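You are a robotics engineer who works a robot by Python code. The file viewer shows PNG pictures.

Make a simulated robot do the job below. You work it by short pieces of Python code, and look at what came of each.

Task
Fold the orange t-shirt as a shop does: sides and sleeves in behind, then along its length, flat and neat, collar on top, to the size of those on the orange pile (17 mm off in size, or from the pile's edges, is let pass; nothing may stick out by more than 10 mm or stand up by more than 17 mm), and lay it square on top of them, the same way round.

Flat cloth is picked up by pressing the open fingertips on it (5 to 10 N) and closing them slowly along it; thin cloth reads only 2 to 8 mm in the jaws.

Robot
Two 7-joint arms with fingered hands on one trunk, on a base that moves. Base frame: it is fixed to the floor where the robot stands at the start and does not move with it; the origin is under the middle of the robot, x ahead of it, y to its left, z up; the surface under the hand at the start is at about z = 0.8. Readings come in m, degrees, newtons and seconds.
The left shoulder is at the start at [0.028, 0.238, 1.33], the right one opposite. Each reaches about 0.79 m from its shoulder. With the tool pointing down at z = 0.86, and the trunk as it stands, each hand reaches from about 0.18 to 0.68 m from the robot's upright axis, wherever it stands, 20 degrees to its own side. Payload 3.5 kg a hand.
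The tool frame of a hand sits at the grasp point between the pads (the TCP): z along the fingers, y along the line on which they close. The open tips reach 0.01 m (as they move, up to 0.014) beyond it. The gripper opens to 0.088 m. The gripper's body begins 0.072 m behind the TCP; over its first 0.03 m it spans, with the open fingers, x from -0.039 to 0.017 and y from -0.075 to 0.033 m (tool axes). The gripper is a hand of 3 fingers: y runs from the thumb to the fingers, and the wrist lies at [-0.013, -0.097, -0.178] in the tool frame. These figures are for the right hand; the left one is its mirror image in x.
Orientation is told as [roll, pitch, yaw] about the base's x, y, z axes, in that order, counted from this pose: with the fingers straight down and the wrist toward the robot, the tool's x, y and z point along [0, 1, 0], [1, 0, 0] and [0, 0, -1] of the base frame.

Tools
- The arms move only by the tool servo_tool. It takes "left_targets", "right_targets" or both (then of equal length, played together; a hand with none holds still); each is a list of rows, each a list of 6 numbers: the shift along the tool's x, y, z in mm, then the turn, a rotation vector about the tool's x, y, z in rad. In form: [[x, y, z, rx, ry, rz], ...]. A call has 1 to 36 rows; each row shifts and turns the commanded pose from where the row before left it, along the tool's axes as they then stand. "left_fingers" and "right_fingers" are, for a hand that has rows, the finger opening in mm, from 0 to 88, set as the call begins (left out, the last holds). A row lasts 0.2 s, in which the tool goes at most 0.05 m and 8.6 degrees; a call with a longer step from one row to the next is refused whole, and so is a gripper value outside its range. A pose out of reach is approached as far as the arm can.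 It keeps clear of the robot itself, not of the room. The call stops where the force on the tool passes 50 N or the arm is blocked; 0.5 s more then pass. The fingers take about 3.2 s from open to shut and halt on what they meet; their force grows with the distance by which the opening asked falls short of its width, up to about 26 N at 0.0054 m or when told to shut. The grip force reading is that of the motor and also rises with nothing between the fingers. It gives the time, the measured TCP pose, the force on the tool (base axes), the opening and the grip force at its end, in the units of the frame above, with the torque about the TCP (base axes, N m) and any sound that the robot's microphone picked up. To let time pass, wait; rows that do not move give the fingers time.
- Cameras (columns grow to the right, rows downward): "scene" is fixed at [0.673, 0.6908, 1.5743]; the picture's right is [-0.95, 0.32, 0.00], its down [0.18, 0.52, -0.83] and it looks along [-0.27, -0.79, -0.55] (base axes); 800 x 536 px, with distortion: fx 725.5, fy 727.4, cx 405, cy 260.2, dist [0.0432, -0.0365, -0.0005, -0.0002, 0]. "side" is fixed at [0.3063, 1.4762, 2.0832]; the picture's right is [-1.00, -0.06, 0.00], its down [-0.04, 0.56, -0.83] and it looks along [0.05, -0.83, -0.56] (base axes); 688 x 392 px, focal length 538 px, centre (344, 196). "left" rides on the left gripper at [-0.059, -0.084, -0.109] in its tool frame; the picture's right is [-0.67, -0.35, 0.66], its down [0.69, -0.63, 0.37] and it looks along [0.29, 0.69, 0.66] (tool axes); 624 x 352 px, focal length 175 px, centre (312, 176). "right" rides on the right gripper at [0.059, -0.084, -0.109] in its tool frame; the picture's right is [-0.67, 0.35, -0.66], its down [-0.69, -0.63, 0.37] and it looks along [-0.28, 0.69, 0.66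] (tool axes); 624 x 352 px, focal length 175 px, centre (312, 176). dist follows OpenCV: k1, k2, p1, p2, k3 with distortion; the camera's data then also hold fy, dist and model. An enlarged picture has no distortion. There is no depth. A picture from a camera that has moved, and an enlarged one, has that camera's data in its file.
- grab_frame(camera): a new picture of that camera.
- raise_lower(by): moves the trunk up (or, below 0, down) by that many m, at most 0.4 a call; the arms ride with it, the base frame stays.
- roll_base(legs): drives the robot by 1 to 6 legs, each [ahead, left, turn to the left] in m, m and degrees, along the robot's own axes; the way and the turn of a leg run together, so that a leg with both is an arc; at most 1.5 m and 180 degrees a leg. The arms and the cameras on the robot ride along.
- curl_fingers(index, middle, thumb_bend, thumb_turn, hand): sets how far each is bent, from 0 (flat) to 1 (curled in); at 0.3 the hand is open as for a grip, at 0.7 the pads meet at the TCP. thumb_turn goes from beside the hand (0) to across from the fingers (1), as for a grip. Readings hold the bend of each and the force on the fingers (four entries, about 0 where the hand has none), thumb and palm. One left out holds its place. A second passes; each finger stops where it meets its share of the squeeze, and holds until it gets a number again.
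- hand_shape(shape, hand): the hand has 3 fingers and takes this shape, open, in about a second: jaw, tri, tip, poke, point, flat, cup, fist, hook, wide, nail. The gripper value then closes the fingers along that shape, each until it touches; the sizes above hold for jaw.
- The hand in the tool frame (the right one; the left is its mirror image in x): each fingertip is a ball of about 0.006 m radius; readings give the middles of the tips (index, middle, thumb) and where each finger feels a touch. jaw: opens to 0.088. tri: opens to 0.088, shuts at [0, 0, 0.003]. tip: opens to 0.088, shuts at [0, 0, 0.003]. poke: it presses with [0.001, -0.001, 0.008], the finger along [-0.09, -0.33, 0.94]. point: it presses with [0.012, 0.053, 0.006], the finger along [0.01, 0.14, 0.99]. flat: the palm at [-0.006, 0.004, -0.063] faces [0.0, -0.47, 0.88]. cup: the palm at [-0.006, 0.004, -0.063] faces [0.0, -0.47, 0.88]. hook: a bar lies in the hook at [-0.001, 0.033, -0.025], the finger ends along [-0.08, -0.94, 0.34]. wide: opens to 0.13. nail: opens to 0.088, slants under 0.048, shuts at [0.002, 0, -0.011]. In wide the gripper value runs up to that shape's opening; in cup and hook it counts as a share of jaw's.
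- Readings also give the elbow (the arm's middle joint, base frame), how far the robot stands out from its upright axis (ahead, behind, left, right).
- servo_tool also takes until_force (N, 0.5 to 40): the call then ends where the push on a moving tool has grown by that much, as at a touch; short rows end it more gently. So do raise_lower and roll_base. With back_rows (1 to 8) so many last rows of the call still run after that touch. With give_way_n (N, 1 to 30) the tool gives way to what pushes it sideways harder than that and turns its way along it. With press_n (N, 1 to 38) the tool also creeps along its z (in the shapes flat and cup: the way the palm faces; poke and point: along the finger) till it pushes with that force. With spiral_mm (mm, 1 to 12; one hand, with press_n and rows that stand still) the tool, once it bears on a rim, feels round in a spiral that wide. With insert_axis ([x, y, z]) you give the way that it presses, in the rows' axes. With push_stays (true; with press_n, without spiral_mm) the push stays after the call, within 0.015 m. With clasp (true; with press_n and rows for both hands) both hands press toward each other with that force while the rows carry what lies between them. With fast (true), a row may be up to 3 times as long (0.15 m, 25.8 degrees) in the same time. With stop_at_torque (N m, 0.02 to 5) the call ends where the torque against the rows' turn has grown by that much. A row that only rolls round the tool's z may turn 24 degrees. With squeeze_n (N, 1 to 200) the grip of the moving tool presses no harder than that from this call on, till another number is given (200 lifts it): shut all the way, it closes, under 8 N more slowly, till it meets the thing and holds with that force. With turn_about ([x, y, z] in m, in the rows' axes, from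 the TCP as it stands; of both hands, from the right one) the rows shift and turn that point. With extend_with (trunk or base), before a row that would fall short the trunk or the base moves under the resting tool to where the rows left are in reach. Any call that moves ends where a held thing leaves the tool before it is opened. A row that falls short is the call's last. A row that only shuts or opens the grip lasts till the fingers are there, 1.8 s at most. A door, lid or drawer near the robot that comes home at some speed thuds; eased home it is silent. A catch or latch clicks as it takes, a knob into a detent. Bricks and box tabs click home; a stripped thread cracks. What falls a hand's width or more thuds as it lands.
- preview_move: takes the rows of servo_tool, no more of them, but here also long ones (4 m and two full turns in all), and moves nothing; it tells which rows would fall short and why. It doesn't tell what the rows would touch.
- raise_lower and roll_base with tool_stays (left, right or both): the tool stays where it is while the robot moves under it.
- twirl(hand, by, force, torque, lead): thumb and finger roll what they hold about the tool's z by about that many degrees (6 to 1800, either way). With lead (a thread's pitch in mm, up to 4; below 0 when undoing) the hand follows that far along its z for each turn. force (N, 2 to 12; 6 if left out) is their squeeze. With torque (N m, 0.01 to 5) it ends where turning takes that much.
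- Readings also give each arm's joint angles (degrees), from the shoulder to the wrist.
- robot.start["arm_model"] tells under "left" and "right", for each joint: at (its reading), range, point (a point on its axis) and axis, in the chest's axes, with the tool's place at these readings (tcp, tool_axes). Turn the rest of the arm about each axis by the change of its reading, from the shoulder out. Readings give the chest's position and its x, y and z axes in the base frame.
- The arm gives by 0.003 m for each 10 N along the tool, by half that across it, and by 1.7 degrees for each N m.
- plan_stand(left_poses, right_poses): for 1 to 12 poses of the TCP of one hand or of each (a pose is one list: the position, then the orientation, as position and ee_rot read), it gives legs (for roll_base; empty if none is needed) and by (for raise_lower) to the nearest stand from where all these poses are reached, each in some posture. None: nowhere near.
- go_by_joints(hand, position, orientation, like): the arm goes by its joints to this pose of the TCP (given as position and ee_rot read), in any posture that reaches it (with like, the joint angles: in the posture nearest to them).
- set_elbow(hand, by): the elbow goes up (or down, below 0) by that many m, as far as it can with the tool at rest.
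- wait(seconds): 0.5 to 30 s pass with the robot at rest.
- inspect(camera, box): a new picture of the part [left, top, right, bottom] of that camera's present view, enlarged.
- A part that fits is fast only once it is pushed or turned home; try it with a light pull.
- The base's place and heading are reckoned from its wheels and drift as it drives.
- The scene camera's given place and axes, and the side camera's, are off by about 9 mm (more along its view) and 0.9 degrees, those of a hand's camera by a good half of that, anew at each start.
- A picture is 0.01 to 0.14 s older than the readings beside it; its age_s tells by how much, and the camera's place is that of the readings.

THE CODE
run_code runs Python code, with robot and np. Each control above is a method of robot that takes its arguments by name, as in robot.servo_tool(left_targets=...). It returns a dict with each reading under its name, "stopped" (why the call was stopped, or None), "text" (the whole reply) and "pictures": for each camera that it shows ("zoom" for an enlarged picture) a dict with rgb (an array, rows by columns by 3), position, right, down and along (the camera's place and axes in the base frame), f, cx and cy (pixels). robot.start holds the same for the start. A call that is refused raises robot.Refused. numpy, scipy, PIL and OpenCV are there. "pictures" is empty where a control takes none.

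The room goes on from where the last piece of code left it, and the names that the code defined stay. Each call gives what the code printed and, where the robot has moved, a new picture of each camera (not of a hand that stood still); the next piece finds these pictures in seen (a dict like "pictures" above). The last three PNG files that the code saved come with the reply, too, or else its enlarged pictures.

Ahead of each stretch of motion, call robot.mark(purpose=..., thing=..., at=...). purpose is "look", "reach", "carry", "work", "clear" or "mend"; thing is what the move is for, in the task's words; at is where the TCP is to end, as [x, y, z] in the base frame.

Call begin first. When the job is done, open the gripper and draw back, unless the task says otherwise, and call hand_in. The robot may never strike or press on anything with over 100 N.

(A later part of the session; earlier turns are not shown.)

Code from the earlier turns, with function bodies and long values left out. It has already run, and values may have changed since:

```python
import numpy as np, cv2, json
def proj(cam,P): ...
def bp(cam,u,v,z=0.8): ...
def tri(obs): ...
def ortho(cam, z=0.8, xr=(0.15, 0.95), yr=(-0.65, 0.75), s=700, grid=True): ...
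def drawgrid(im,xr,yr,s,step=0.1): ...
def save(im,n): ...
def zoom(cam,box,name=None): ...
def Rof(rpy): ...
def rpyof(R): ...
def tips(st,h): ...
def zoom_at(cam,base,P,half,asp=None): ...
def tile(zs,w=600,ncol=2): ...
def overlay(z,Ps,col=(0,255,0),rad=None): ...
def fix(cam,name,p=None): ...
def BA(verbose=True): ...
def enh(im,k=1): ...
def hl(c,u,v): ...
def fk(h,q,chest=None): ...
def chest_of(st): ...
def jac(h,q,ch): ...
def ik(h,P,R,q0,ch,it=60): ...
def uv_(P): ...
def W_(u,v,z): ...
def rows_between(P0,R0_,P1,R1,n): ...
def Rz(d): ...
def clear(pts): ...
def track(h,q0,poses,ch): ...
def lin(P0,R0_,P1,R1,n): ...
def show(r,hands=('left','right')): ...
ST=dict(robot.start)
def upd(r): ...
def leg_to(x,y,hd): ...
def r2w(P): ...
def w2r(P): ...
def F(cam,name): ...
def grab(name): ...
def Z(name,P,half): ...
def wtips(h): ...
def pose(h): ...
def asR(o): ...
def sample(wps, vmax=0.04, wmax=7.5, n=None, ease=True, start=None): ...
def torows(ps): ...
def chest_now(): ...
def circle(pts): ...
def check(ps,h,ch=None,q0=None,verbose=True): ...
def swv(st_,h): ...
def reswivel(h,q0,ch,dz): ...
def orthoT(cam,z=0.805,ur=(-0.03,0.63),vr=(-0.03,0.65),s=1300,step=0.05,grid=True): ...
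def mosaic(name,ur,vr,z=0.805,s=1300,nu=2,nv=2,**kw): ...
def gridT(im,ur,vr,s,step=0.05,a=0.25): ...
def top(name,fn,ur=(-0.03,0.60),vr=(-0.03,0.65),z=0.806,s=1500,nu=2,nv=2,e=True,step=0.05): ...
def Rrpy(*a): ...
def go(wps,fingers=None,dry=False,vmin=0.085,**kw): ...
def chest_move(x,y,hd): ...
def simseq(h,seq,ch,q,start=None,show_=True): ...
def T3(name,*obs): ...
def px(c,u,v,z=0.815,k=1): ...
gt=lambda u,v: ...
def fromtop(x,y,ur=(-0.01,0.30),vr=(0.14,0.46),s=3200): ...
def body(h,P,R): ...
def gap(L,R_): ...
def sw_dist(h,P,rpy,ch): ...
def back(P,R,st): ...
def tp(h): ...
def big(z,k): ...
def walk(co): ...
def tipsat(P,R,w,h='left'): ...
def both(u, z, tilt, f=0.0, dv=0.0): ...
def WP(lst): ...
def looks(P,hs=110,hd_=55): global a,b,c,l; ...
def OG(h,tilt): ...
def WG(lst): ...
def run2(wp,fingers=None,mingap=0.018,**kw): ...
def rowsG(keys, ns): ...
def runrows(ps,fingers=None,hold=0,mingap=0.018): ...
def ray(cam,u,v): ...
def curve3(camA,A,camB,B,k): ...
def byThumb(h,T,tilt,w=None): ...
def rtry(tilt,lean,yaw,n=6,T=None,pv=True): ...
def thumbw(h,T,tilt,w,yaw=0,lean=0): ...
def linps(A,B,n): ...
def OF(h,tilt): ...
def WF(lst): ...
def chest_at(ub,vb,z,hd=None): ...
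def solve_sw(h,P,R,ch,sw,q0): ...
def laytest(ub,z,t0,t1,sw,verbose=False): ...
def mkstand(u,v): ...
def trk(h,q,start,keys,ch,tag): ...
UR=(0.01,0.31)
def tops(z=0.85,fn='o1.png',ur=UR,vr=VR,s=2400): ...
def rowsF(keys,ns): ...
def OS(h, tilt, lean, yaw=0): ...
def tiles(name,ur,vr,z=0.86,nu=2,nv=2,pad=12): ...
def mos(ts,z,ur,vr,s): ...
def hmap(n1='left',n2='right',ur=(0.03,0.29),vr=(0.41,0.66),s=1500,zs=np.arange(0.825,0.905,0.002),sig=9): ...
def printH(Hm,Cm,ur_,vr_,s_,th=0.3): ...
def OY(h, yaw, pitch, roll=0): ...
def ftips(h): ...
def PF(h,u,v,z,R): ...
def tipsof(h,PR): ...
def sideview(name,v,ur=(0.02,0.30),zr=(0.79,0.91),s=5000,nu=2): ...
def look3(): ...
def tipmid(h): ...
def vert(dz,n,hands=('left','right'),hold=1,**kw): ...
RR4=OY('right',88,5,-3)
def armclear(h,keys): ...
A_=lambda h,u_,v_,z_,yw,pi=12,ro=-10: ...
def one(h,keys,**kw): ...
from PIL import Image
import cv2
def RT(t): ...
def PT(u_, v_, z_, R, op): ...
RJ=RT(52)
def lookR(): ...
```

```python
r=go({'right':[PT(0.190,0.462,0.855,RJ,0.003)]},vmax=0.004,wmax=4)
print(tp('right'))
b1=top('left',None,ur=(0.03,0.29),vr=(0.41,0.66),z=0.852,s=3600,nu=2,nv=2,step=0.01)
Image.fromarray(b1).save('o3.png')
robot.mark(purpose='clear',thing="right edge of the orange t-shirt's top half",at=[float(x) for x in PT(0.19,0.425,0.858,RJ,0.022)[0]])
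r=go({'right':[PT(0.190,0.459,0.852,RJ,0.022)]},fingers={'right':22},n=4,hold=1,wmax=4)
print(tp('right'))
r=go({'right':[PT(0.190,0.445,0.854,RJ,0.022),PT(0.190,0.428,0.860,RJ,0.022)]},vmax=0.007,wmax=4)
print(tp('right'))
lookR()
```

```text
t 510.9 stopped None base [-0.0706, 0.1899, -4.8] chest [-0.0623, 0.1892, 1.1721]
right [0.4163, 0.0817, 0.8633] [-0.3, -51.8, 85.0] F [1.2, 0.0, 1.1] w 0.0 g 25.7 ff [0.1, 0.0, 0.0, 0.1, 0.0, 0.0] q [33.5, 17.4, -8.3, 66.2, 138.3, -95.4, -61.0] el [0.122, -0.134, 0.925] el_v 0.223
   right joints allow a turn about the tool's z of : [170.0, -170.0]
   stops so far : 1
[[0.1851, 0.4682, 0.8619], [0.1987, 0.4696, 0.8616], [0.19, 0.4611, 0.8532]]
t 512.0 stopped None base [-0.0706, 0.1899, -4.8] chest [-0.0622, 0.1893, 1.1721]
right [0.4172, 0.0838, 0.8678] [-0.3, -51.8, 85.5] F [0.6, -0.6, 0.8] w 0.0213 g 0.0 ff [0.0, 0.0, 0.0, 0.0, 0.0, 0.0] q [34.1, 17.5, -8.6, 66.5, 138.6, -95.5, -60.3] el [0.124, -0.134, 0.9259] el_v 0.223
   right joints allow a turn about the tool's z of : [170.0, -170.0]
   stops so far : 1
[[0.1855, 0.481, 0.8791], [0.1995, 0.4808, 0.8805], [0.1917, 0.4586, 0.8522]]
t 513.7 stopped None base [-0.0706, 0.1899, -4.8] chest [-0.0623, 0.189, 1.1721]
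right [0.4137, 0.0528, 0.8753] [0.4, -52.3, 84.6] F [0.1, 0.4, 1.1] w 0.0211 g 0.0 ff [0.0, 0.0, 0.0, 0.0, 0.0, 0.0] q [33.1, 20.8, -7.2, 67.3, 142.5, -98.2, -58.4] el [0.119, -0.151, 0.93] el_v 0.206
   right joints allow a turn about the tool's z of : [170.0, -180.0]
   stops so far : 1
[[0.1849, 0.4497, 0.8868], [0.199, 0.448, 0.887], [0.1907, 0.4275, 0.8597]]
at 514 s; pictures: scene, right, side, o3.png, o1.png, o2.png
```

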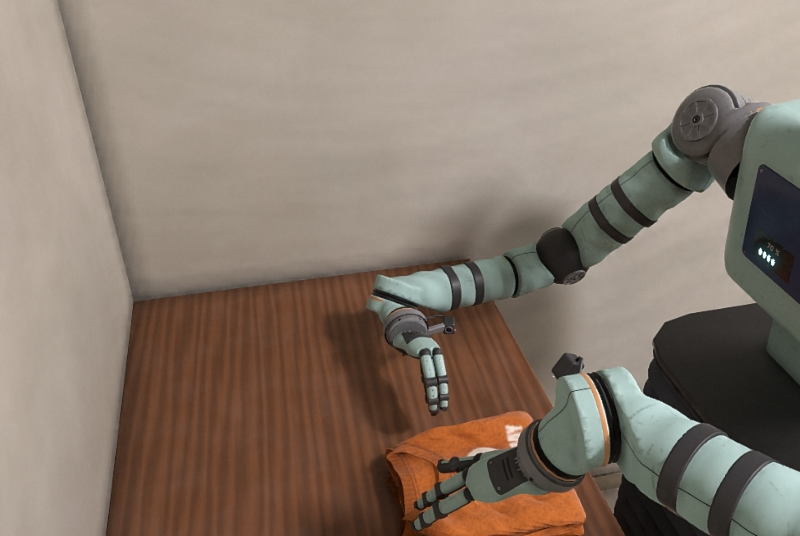

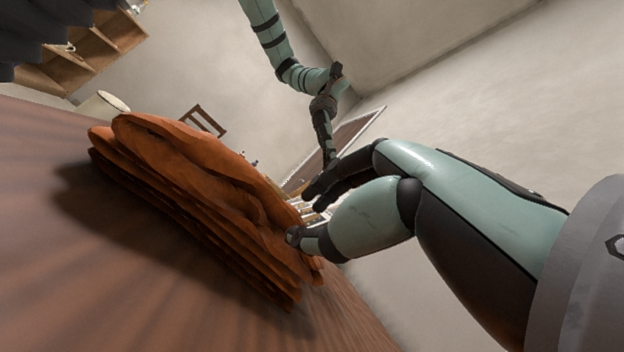

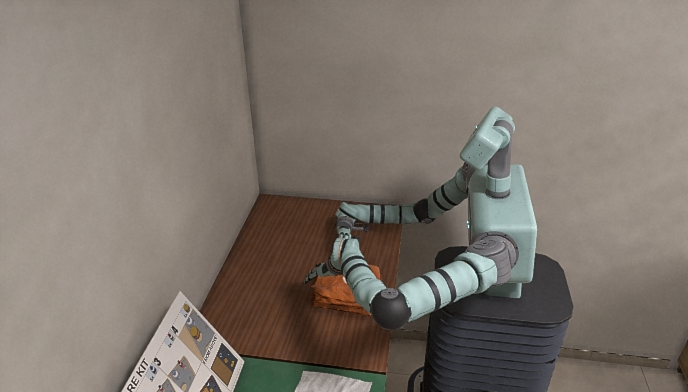

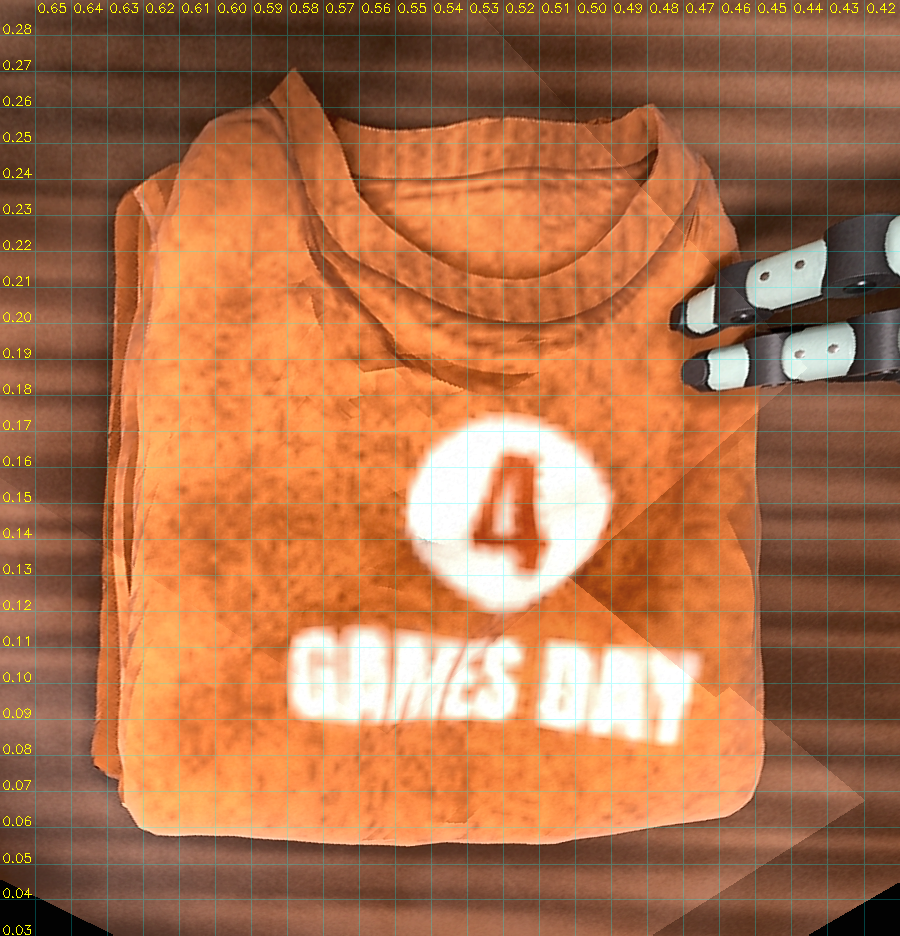

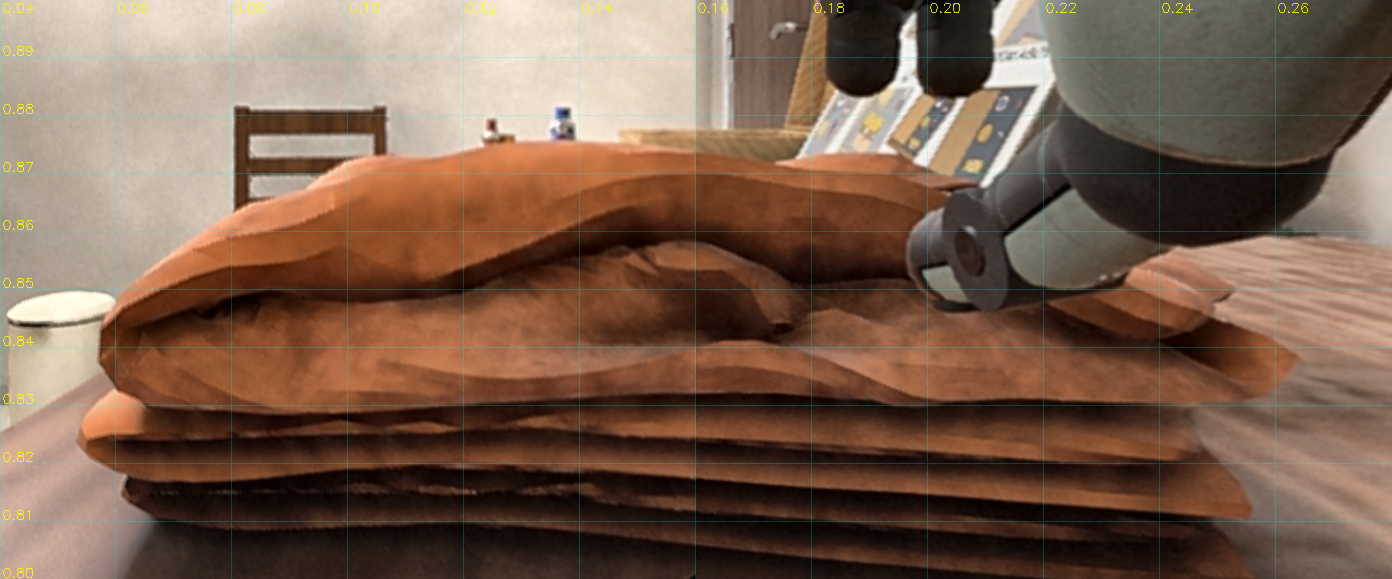

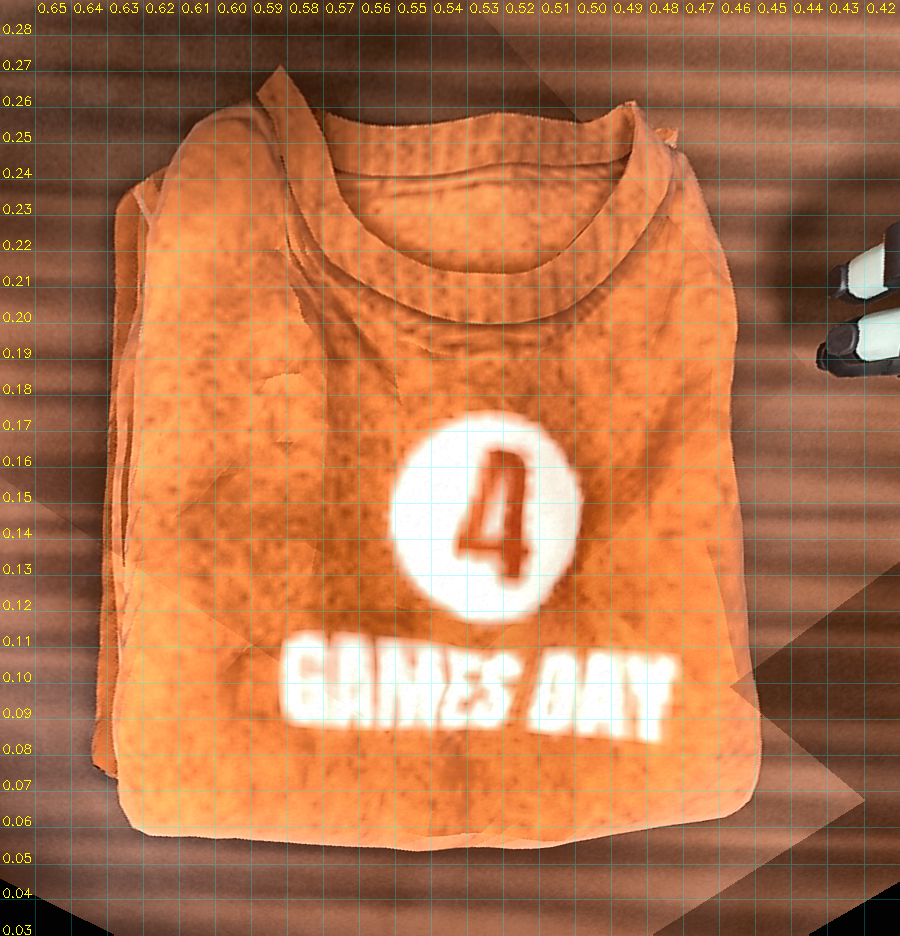

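```python
robot.mark(purpose='work',thing='press the folded orange t-shirt flat',at=[float(x) for x in PF('right',0.155,0.497,0.834,RR4)[0]])
# rise first so that the straightening fingers pass over the cloth
r=go({'right':[(W_(0.178,0.415,0.895),RT(42))]},vmax=0.015,wmax=5,quiet=True)
r=robot.hand_shape(shape='flat',hand='right'); upd(r)
print(tp('right'))
r=one('right',[PF('right',0.157,0.507,0.900,RR4),PF('right',0.155,0.506,0.876,RR4)],vmax=0.018,wmax=6)
r=one('right',[PF('right',0.155,0.503,0.866,RR4),PF('right',0.155,0.497,0.853,RR4),PF('right',0.155,0.497,0.843,RR4)],vmax=0.005,wmax=6)
lookR()
```

```text
[[0.1685, 0.4612, 0.9589], [0.1871, 0.4696, 0.958], [0.1398, 0.423, 0.9532]]
right rows 7 maxerr 0.0001 end q [ 28.  27. -17.  89. 111. -87. -45.] elbow [ 0.094 -0.178  0.926] min elbow v 0.171 worst-case v 0.091 swivel end 36
every row is in reach
t 518.0 stopped None base [-0.0706, 0.1899, -4.8] chest [-0.0624, 0.1891, 1.1721]
right [0.3792, 0.0563, 0.8283] [-3.1, -23.0, 84.5] F [-0.1, -0.3, -0.6] w 0.0 g 0.0 ff [0.0, 0.1, 0.1, 0.0, 0.1, 0.0] q [27.9, 27.4, -17.6, 89.9, 111.2, -86.1, -44.1] el [0.09, -0.182, 0.927] el_v 0.173
   right joints allow a turn about the tool's z of : [110.0, -200.0]
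   stops so far : 1
[[0.264, 0.636, 0.9469], [0.2705, 0.6508, 0.9343], [0.2369, 0.621, 0.9806]] [[0.1445, 0.5025, 0.8784], [0.1645, 0.5118, 0.8779], [0.1193, 0.4659, 0.8824]]
right rows 9 maxerr 0.0001 end q [ 27.  26. -17.  84. 111. -86. -51.] elbow [ 0.088 -0.172  0.92 ] min elbow v 0.177 worst-case v 0.100 swivel end 36
every row is in reach
t 520.0 stopped None base [-0.0706, 0.1899, -4.8] chest [-0.0625, 0.1891, 1.1721]
right [0.3786, 0.046, 0.7962] [-3.6, -22.9, 84.7] F [-0.2, -0.3, 1.2] w 0.0 g 0.0 ff [0.1, 0.0, 0.1, 0.1, 0.1, 0.0] q [26.4, 26.0, -17.0, 84.8, 111.2, -85.7, -51.0] el [0.083, -0.176, 0.92] el_v 0.178
   right joints allow a turn about the tool's z of : [110.0, -190.0]
   stops so far : 1
[[0.2639, 0.6361, 0.9469], [0.2704, 0.6509, 0.9343], [0.2368, 0.6211, 0.9806]] [[0.1444, 0.4923, 0.8461], [0.1644, 0.5016, 0.8457], [0.1191, 0.4556, 0.85]]
at 520 s; pictures: scene, right, side, o1.png, o2.png
```

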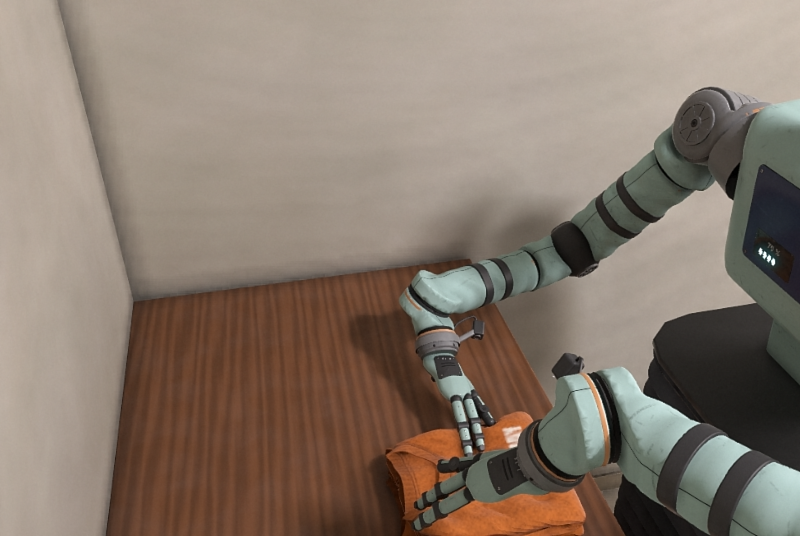

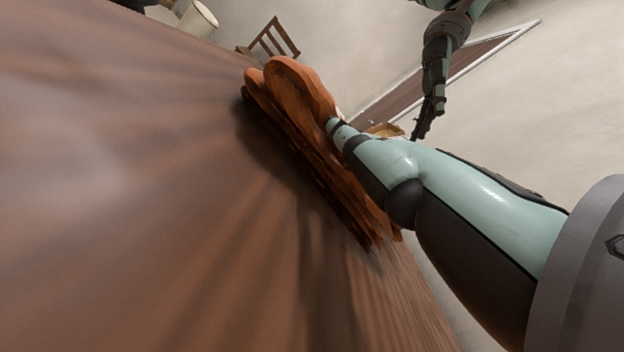

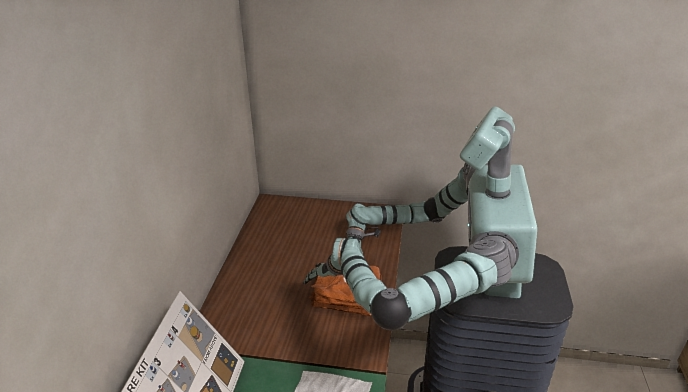

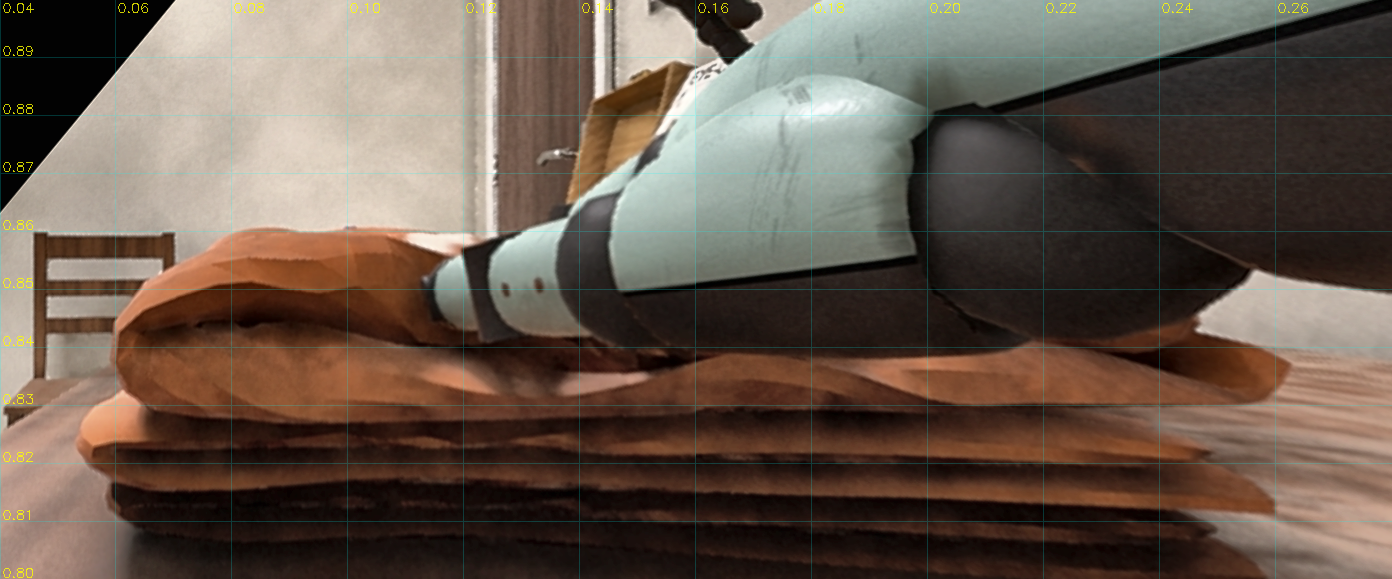

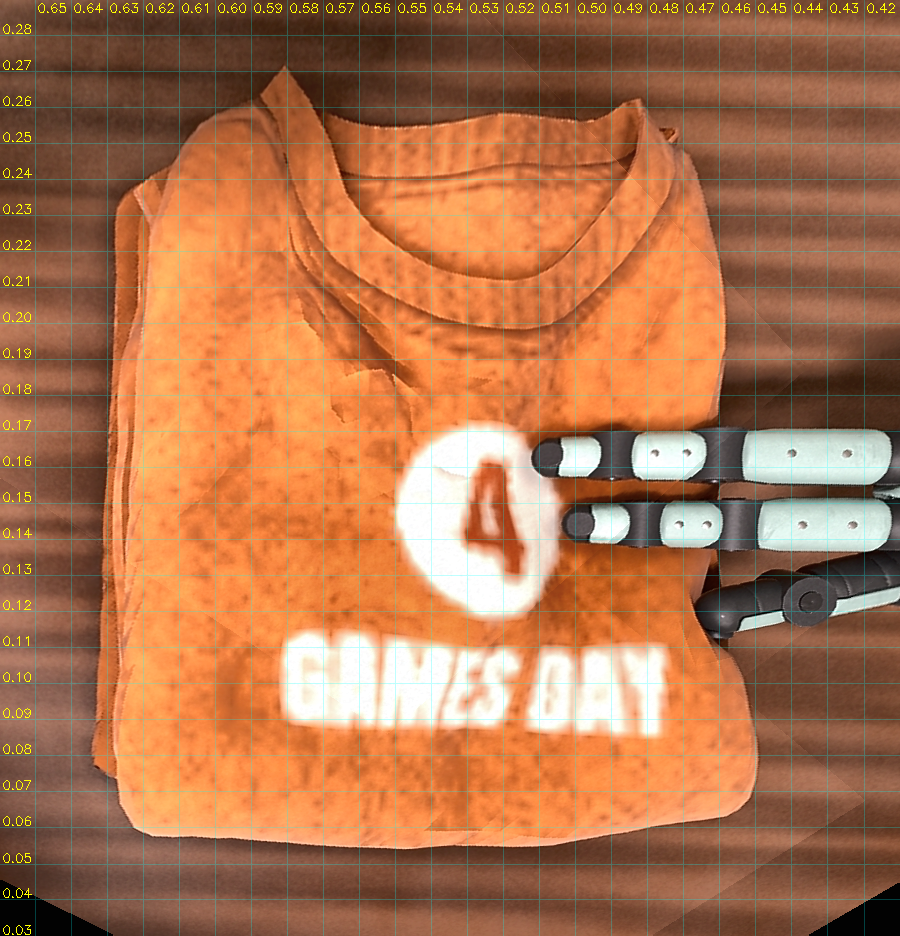

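```python
for ro in (-13,-3,7,12):
    for pi in (5,10):
        P_=PF('right',0.155,0.497,0.834,OY('right',88,pi,ro))
        print(ro,pi,tipsof('right',P_))
```

```text
-13 5 [[0.144, 0.493, 0.835], [0.164, 0.502, 0.838], [0.119, 0.456, 0.835]]
-13 10 [[0.144, 0.493, 0.836], [0.164, 0.503, 0.838], [0.119, 0.456, 0.839]]
-3 5 [[0.145, 0.493, 0.837], [0.164, 0.502, 0.837], [0.119, 0.456, 0.841]]
-3 10 [[0.145, 0.493, 0.837], [0.165, 0.503, 0.836], [0.119, 0.457, 0.845]]
7 5 [[0.145, 0.493, 0.839], [0.165, 0.502, 0.835], [0.12, 0.457, 0.847]]
7 10 [[0.145, 0.494, 0.839], [0.165, 0.502, 0.834], [0.12, 0.458, 0.85]]
12 5 [[0.146, 0.493, 0.84], [0.165, 0.502, 0.834], [0.121, 0.457, 0.85]]
12 10 [[0.146, 0.494, 0.84], [0.165, 0.502, 0.834], [0.121, 0.459, 0.853]]
at 520 s; pictures: none, as the robot has not moved
```

```python
RRb=OY('right',88,5,8)
r=one('right',[PF('right',0.155,0.496,0.831,RRb)],vmax=0.004,wmax=3)
r=robot.wait(seconds=1.5); upd(r); print(ST['right_mean force'],tp('right'))
r=one('right',[PF('right',0.155,0.495,0.845,RRb),PF('right',0.155,0.489,0.853,RRb),PF('right',0.155,0.486,0.866,RRb),PF('right',0.155,0.486,0.885,RRb)],vmax=0.007,wmax=3)
lookR()
```

```text
right rows 6 maxerr 0.0002 end q [ 29.  26. -20.  78. 117. -89. -44.] elbow [ 0.1   -0.173  0.927] min elbow v 0.181 worst-case v 0.106 swivel end 38
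every row is in reach
t 521.7 stopped None base [-0.0706, 0.1899, -4.8] chest [-0.0627, 0.1892, 1.1721]
right [0.3686, 0.0469, 0.7856] [8.9, -23.1, 78.9] F [0.9, -1.4, 4.0] w 0.0806 g 0.0 ff [0.0, 0.0, 0.0, 0.1, 0.1, 0.0] q [28.9, 26.6, -19.6, 78.6, 117.2, -88.9, -44.0] el [0.095, -0.177, 0.927] el_v 0.178
   right joints allow a turn about the tool's z of : [130.0, -190.0]
   stops so far : 1
[[0.2638, 0.6361, 0.9469], [0.2703, 0.6509, 0.9343], [0.2367, 0.6211, 0.9806]] [[0.1457, 0.4916, 0.8376], [0.1648, 0.5013, 0.8358], [0.121, 0.4553, 0.8459]]
[0.9, -1.49, 4.15] [[0.1457, 0.4916, 0.8377], [0.1639, 0.5009, 0.8343], [0.121, 0.4553, 0.846]]
right rows 10 maxerr 0.0001 end q [ 30.  32. -19.  87. 120. -90. -36.] elbow [ 0.102 -0.198  0.942] min elbow v 0.158 worst-case v 0.094 swivel end 42
every row is in reach
t 525.7 stopped None base [-0.0706, 0.1899, -4.8] chest [-0.0624, 0.189, 1.1721]
right [0.3672, 0.0381, 0.8376] [8.5, -22.5, 79.1] F [-0.1, 0.0, 0.0] w 0.0 g 0.0 ff [0.0, 0.0, 0.0, 0.0, 0.0, 0.1] q [30.0, 32.0, -19.6, 87.8, 120.0, -89.7, -35.1] el [0.097, -0.201, 0.942] el_v 0.154
   right joints allow a turn about the tool's z of : [150.0, -200.0]
   stops so far : 1
[[0.264, 0.636, 0.9469], [0.2705, 0.6508, 0.9343], [0.2369, 0.621, 0.9806]] [[0.1451, 0.4843, 0.8886], [0.163, 0.4925, 0.8855], [0.12, 0.4471, 0.8975]]
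at 526 s; pictures: scene, right, side, o1.png, o2.png
```

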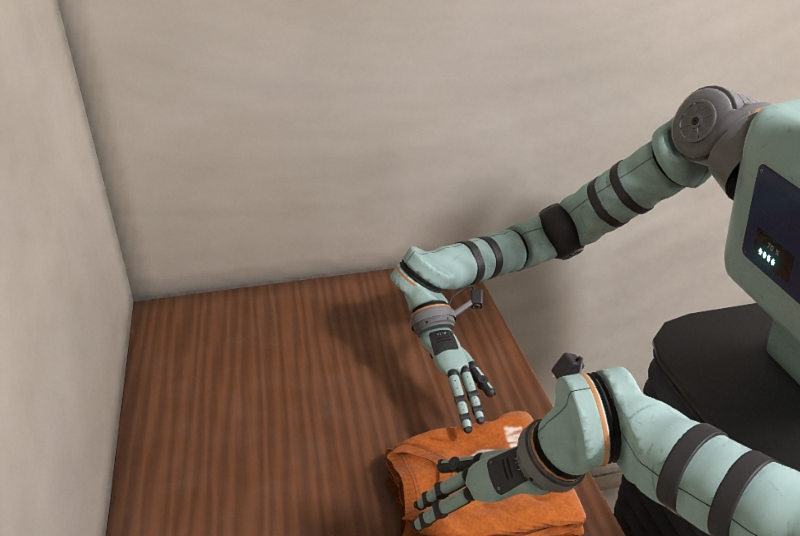

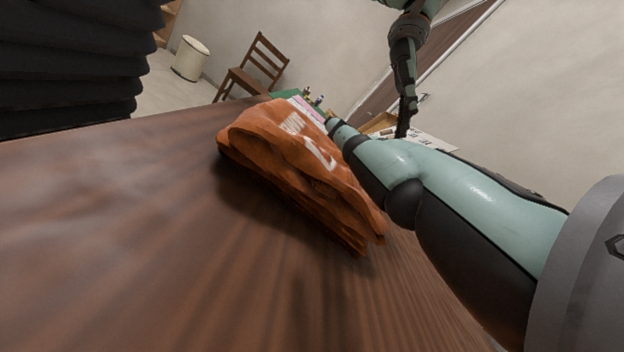

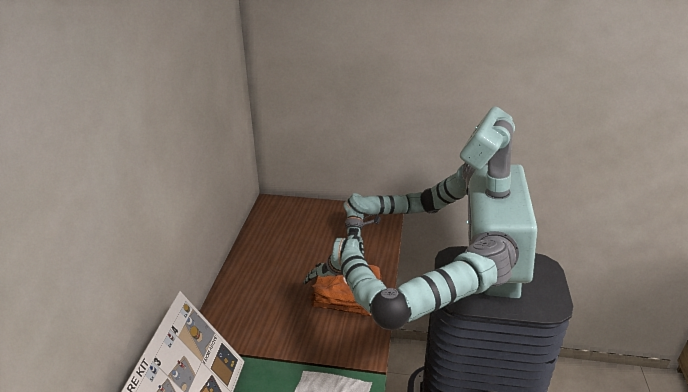

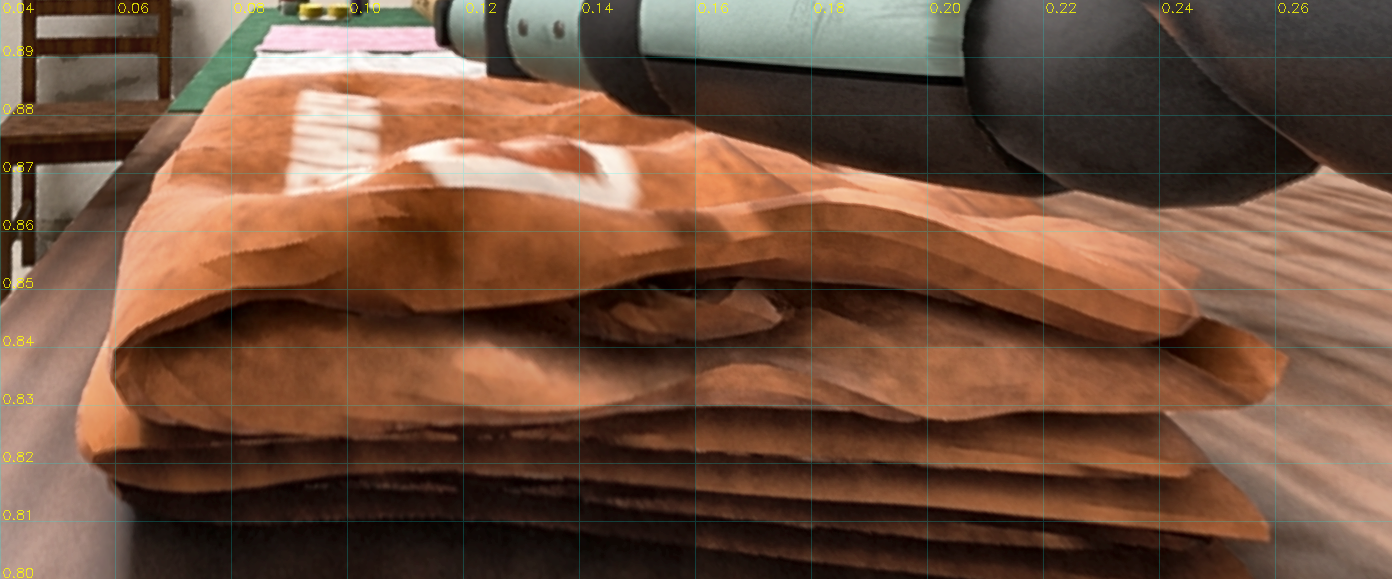

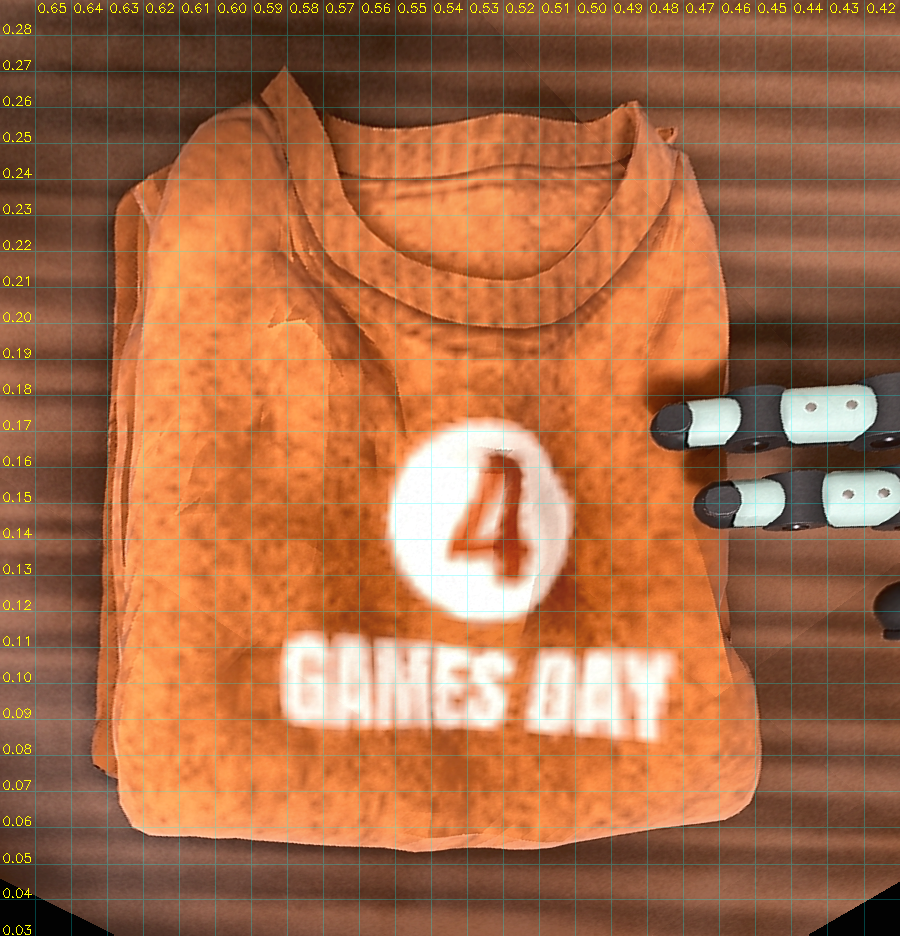

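```python
r=one('right',[PF('right',0.185,0.500,0.884,RRb),PF('right',0.198,0.503,0.868,RRb),PF('right',0.198,0.500,0.857,RRb),PF('right',0.198,0.492,0.847,RRb),PF('right',0.198,0.491,0.838,RRb)],vmax=0.007,wmax=3)
r=robot.wait(seconds=1.0); upd(r); print(ST['right_mean force'])
r=one('right',[PF('right',0.198,0.490,0.850,RRb),PF('right',0.198,0.486,0.862,RRb),PF('right',0.19,0.488,0.880,RRb),PF('right',0.135,0.500,0.884,RRb),PF('right',0.118,0.503,0.876,RRb)],vmax=0.012,wmax=3)
lookR()
```

```text
right rows 15 maxerr 0.0002 end q [ 37.  25. -19.  66. 120. -91. -48.] elbow [ 0.14  -0.163  0.947] min elbow v 0.159 worst-case v 0.096 swivel end 38
every row is in reach
t 529.2 stopped None base [-0.0706, 0.1899, -4.8] chest [-0.0623, 0.1891, 1.1721]
right [0.411, 0.0379, 0.7918] [8.5, -22.6, 79.1] F [-1.2, -0.1, 1.9] w 0.0806 g 0.0 ff [0.0, 0.0, 0.0, 0.0, 0.0, 0.1] q [36.9, 25.6, -19.8, 66.9, 119.8, -91.0, -47.4] el [0.134, -0.167, 0.947] el_v 0.191
   right joints allow a turn about the tool's z of : [160.0, -60.0]
   stops so far : 1
[[0.2639, 0.6361, 0.9469], [0.2704, 0.6509, 0.9343], [0.2368, 0.6211, 0.9806]] [[0.1887, 0.4878, 0.8429], [0.2075, 0.4965, 0.8403], [0.1637, 0.4505, 0.8517]]
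[-0.93, -0.19, 1.75]
right rows 12 maxerr 0.0002 end q [ 25.  32. -21.  95. 116. -86. -34.] elbow [ 0.074 -0.199  0.929] min elbow v 0.154 worst-case v 0.085 swivel end 42
every row is in reach
t 533.0 stopped None base [-0.0706, 0.1899, -4.8] chest [-0.0624, 0.189, 1.1716]
right [0.3326, 0.0576, 0.8287] [8.9, -22.4, 78.8] F [1.3, 1.9, 0.8] w 0.0806 g 0.1 ff [0.1, 0.1, 0.0, 0.0, 0.0, 0.1] q [24.4, 31.2, -20.3, 95.9, 115.3, -87.1, -32.4] el [0.07, -0.2, 0.927] el_v 0.153
   right joints allow a turn about the tool's z of : [130.0, -210.0]
   stops so far : 1
[[0.264, 0.636, 0.9469], [0.2705, 0.6508, 0.9343], [0.2369, 0.621, 0.9806]] [[0.1095, 0.5008, 0.8796], [0.1282, 0.5103, 0.8762], [0.0844, 0.4636, 0.8887]]
at 533 s; pictures: scene, right, side, o1.png, o2.png
```

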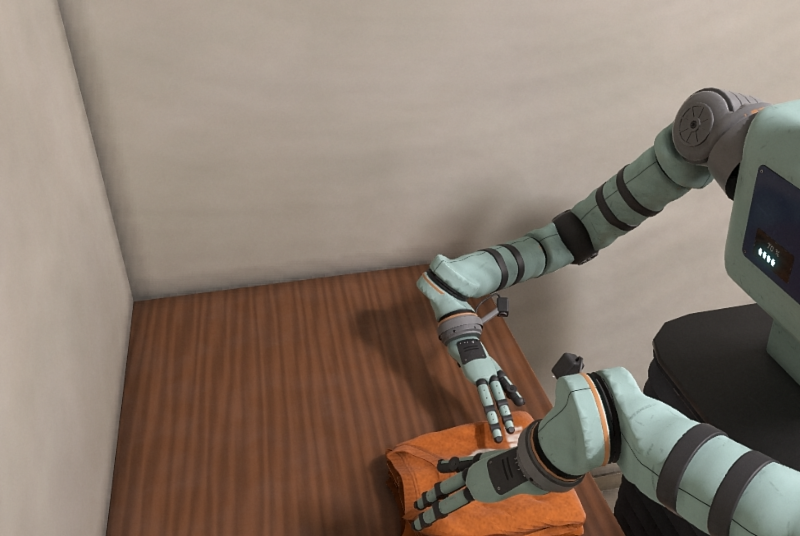

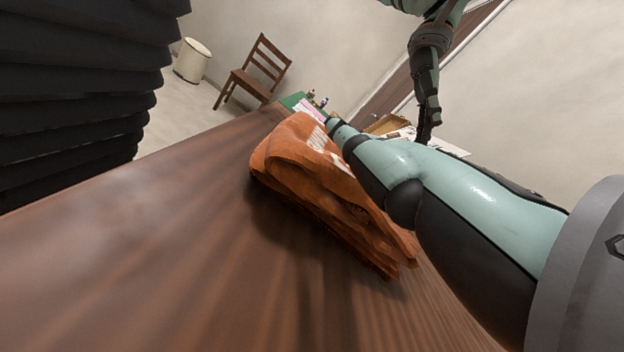

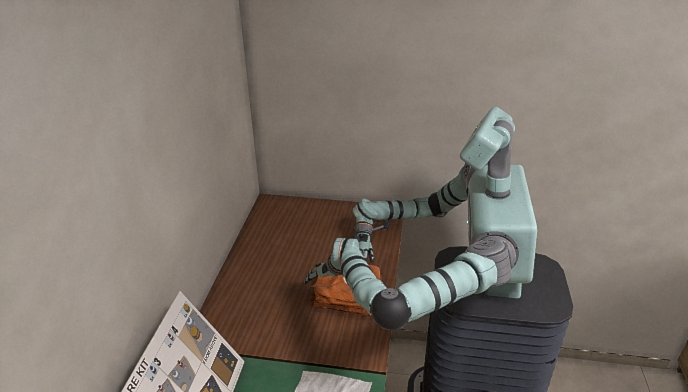

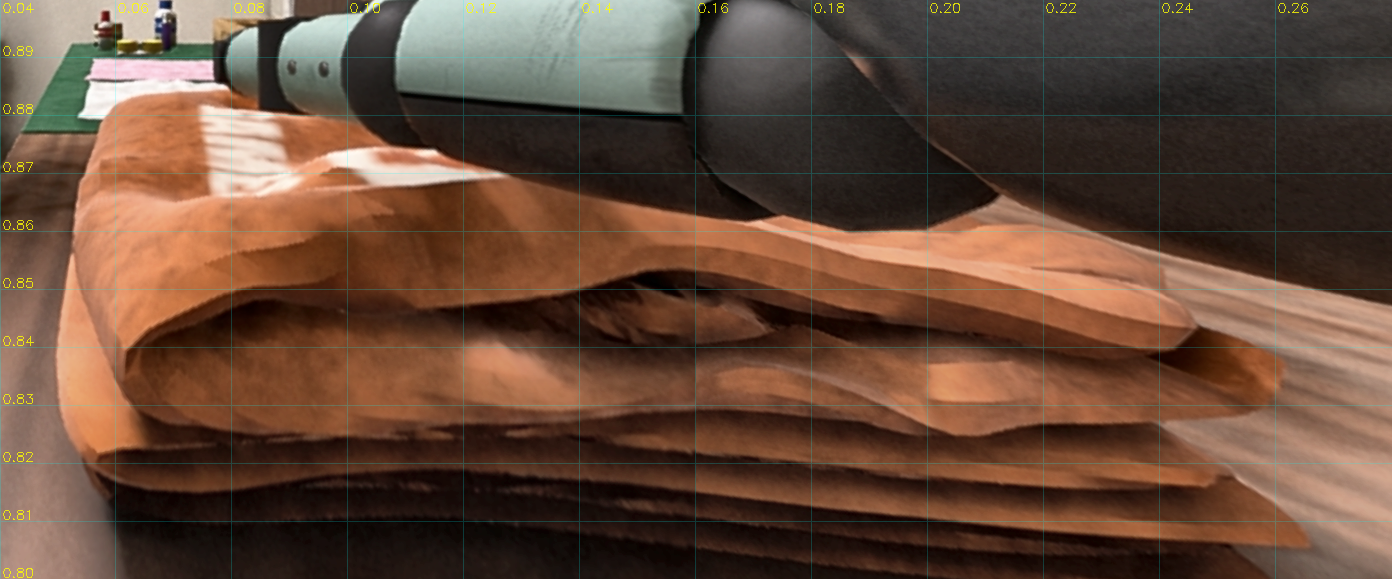

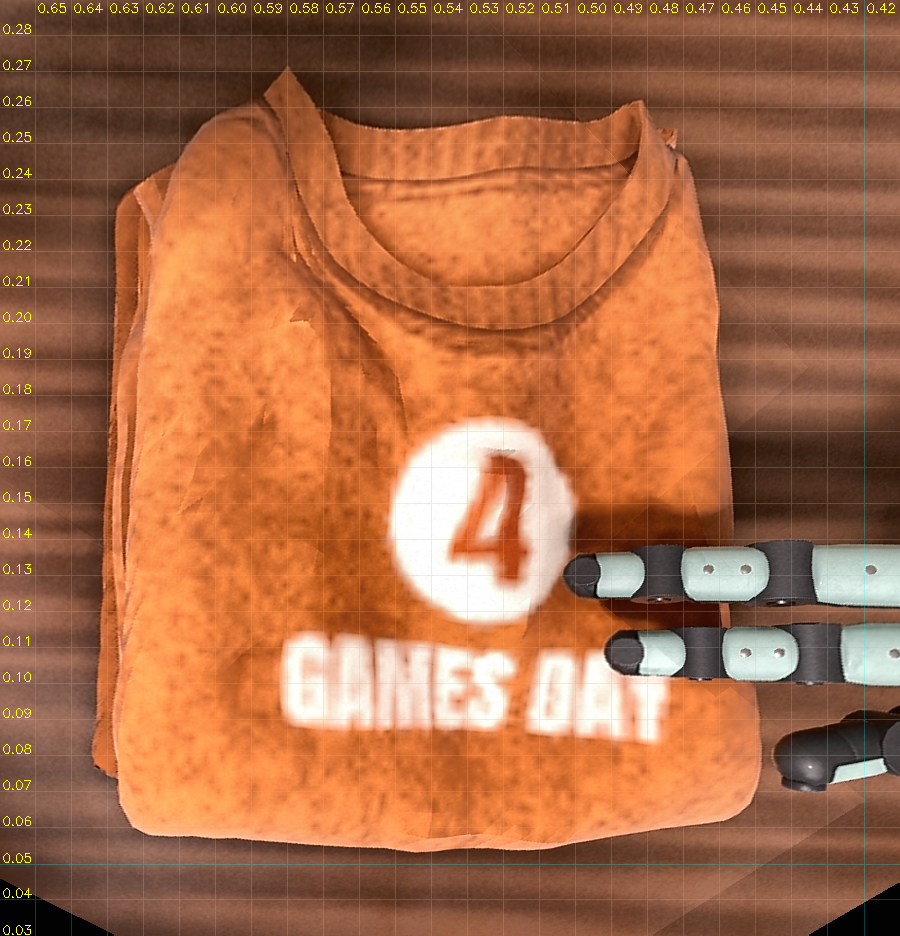

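```python
r=one('right',[PF('right',0.122,0.503,0.868,RRb),PF('right',0.122,0.498,0.858,RRb),PF('right',0.122,0.491,0.848,RRb),PF('right',0.122,0.490,0.837,RRb)],vmax=0.006,wmax=3)
r=robot.wait(seconds=1.0); upd(r); print(ST['right_mean force'])
r=one('right',[PF('right',0.122,0.489,0.850,RRb),PF('right',0.122,0.485,0.862,RRb),PF('right',0.125,0.482,0.888,RRb)],vmax=0.012,wmax=3)
im_side=sideview('right',0.46,ur=(0.04,0.28),zr=(0.80,0.90),s=5800); Image.fromarray(im_side).save('o2.png')
robot.mark(purpose='clear',thing='folded orange t-shirt on the pile',at=[float(x) for x in W_(0.18,0.424,0.945)])
r=one('right',[(W_(0.18,0.424,0.945),OS('right',-15,18))],vmax=0.035)
def meas():
    a=top('left',None,ur=UR,vr=(0.53,0.67),z=0.84,s=4500,nu=3,nv=1,step=0.01)
    b=top('right',None,ur=UR,vr=(0.40,0.54),z=0.84,s=4500,nu=3,nv=1,step=0.01)
    Image.fromarray(np.hstack([a,b])).save('o3.png')
    Hm2,Cm2,ur2,vr2,s2=hmap(zs=np.arange(0.822,0.880,0.001),sig=7)
    Hs=cv2.medianBlur(((Hm2-0.82)*4000).astype(np.uint8),9).astype(float)/4000+0.82
    col=cv2.applyColorMap(np.clip((Hs-0.835)/0.035*255,0,255).astype(np.uint8),cv2.COLORMAP_TURBO)[:,:,::-1].copy()
    col[Cm2<0.3]=(60,60,60)
    col=cv2.resize(col,None,fx=2.5,fy=2.5,interpolation=cv2.INTER_NEAREST)
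    for u_ in np.arange(0.04,0.29,0.02):
        y=int((ur2[1]-u_)*s2*2.5); cv2.line(col,(0,y),(col.shape[1],y),(255,255,255),1); cv2.putText(col,'%.2f'%u_,(2,y-2),0,0.5,(255,255,255),1)
    for v_ in np.arange(0.42,0.66,0.02):
        x_=int((vr2[1]-v_)*s2*2.5); cv2.line(col,(x_,0),(x_,col.shape[0]),(255,255,255),1); cv2.putText(col,'%.2f'%v_,(x_+2,14),0,0.5,(255,255,255),1)
    bar=cv2.applyColorMap(np.tile(np.linspace(255,0,col.shape[0]).astype(np.uint8)[:,None],(1,70)),cv2.COLORMAP_TURBO)[:,:,::-1].copy()
    for z__ in np.arange(0.835,0.871,0.005):
        y=int((0.87-z__)/0.035*(col.shape[0]-1)); cv2.putText(bar,'%.3f'%z__,(2,min(max(y,12),col.shape[0]-2)),0,0.5,(0,0,0),1)
    Image.fromarray(np.hstack([col,bar])).save('o1.png')
    uu=ur2[1]-np.arange(Hs.shape[0])/s2; vv=vr2[1]-np.arange(Hs.shape[1])/s2
    m=(Cm2>0.4)&(uu[:,None]>0.06)&(uu[:,None]<0.255)&(vv[None]>0.465)&(vv[None]<0.62)
    print(np.percentile(Hs[m],[5,10,25,50,75,90,98]))
meas()
```

```text
right rows 10 maxerr 0.0001 end q [ 23.  29. -19.  88. 116. -88. -41.] elbow [ 0.069 -0.189  0.92 ] min elbow v 0.158 worst-case v 0.087 swivel end 40
every row is in reach
t 535.5 stopped None base [-0.0706, 0.1899, -4.8] chest [-0.0626, 0.1891, 1.1717]
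right [0.3347, 0.0446, 0.7917] [8.4, -23.0, 79.0] F [1.3, 0.4, 1.3] w 0.0806 g 0.0 ff [0.0, 0.0, 0.0, 0.0, 0.1, 0.0] q [22.8, 29.4, -19.5, 89.0, 115.9, -87.3, -40.9] el [0.063, -0.192, 0.92] el_v 0.16
   right joints allow a turn about the tool's z of : [130.0, -200.0]
   stops so far : 1
[[0.2639, 0.6361, 0.9469], [0.2704, 0.6509, 0.9343], [0.2368, 0.6211, 0.9806]] [[0.1126, 0.4873, 0.8434], [0.131, 0.4966, 0.8417], [0.087, 0.4503, 0.8518]]
[1.68, 0.39, 1.63]
right rows 7 maxerr 0.0002 end q [ 25.  34. -19.  95. 120. -89. -33.] elbow [ 0.076 -0.211  0.937] min elbow v 0.143 worst-case v 0.076 swivel end 44
every row is in reach
t 538.6 stopped None base [-0.0706, 0.1899, -4.8] chest [-0.0625, 0.1889, 1.1722]
right [0.3377, 0.0351, 0.8398] [9.1, -22.3, 78.8] F [0.7, -1.0, -1.0] w 0.0 g 0.1 ff [0.0, 0.1, 0.1, 0.1, 0.0, 0.0] q [25.1, 33.6, -18.4, 95.1, 119.2, -89.7, -32.1] el [0.072, -0.211, 0.936] el_v 0.142
   right joints allow a turn about the tool's z of : [140.0, -210.0]
   stops so far : 1
[[0.264, 0.6359, 0.9468], [0.2705, 0.6507, 0.9342], [0.2369, 0.6209, 0.9805]] [[0.117, 0.4786, 0.8908], [0.1357, 0.4865, 0.8879], [0.0915, 0.4417, 0.8998]]
right rows 14 maxerr 0.0000 end q [  50.   43.  -34.  111.   88. -104.   93.] elbow [ 0.173 -0.228  1.03 ] min elbow v 0.121 worst-case v 0.065 swivel end 58
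every row is in reach
t 541.8 stopped None base [-0.0706, 0.1899, -4.8] chest [-0.0619, 0.1893, 1.1719]
right [0.4027, 0.0419, 0.9456] [18.8, 14.0, -0.4] F [-1.1, 0.1, -0.4] w 0.0 g 0.1 ff [0.0, 0.0, 0.0, 0.1, 0.1, 0.1] q [50.2, 43.8, -34.4, 111.7, 87.7, -103.8, 94.5] el [0.168, -0.232, 1.032] el_v 0.13
   right joints allow a turn about the tool's z of : [100.0, -120.0]
   stops so far : 1
[[0.2641, 0.6362, 0.9468], [0.2706, 0.6511, 0.9342], [0.237, 0.6212, 0.9805]] [[0.2634, 0.4331, 0.948], [0.2702, 0.4172, 0.937], [0.2365, 0.4481, 0.9818]]
[0.845 0.846 0.848 0.852 0.857 0.86  0.862]
at 542 s; pictures: scene, right, side, o2.png, o3.png, o1.png
```

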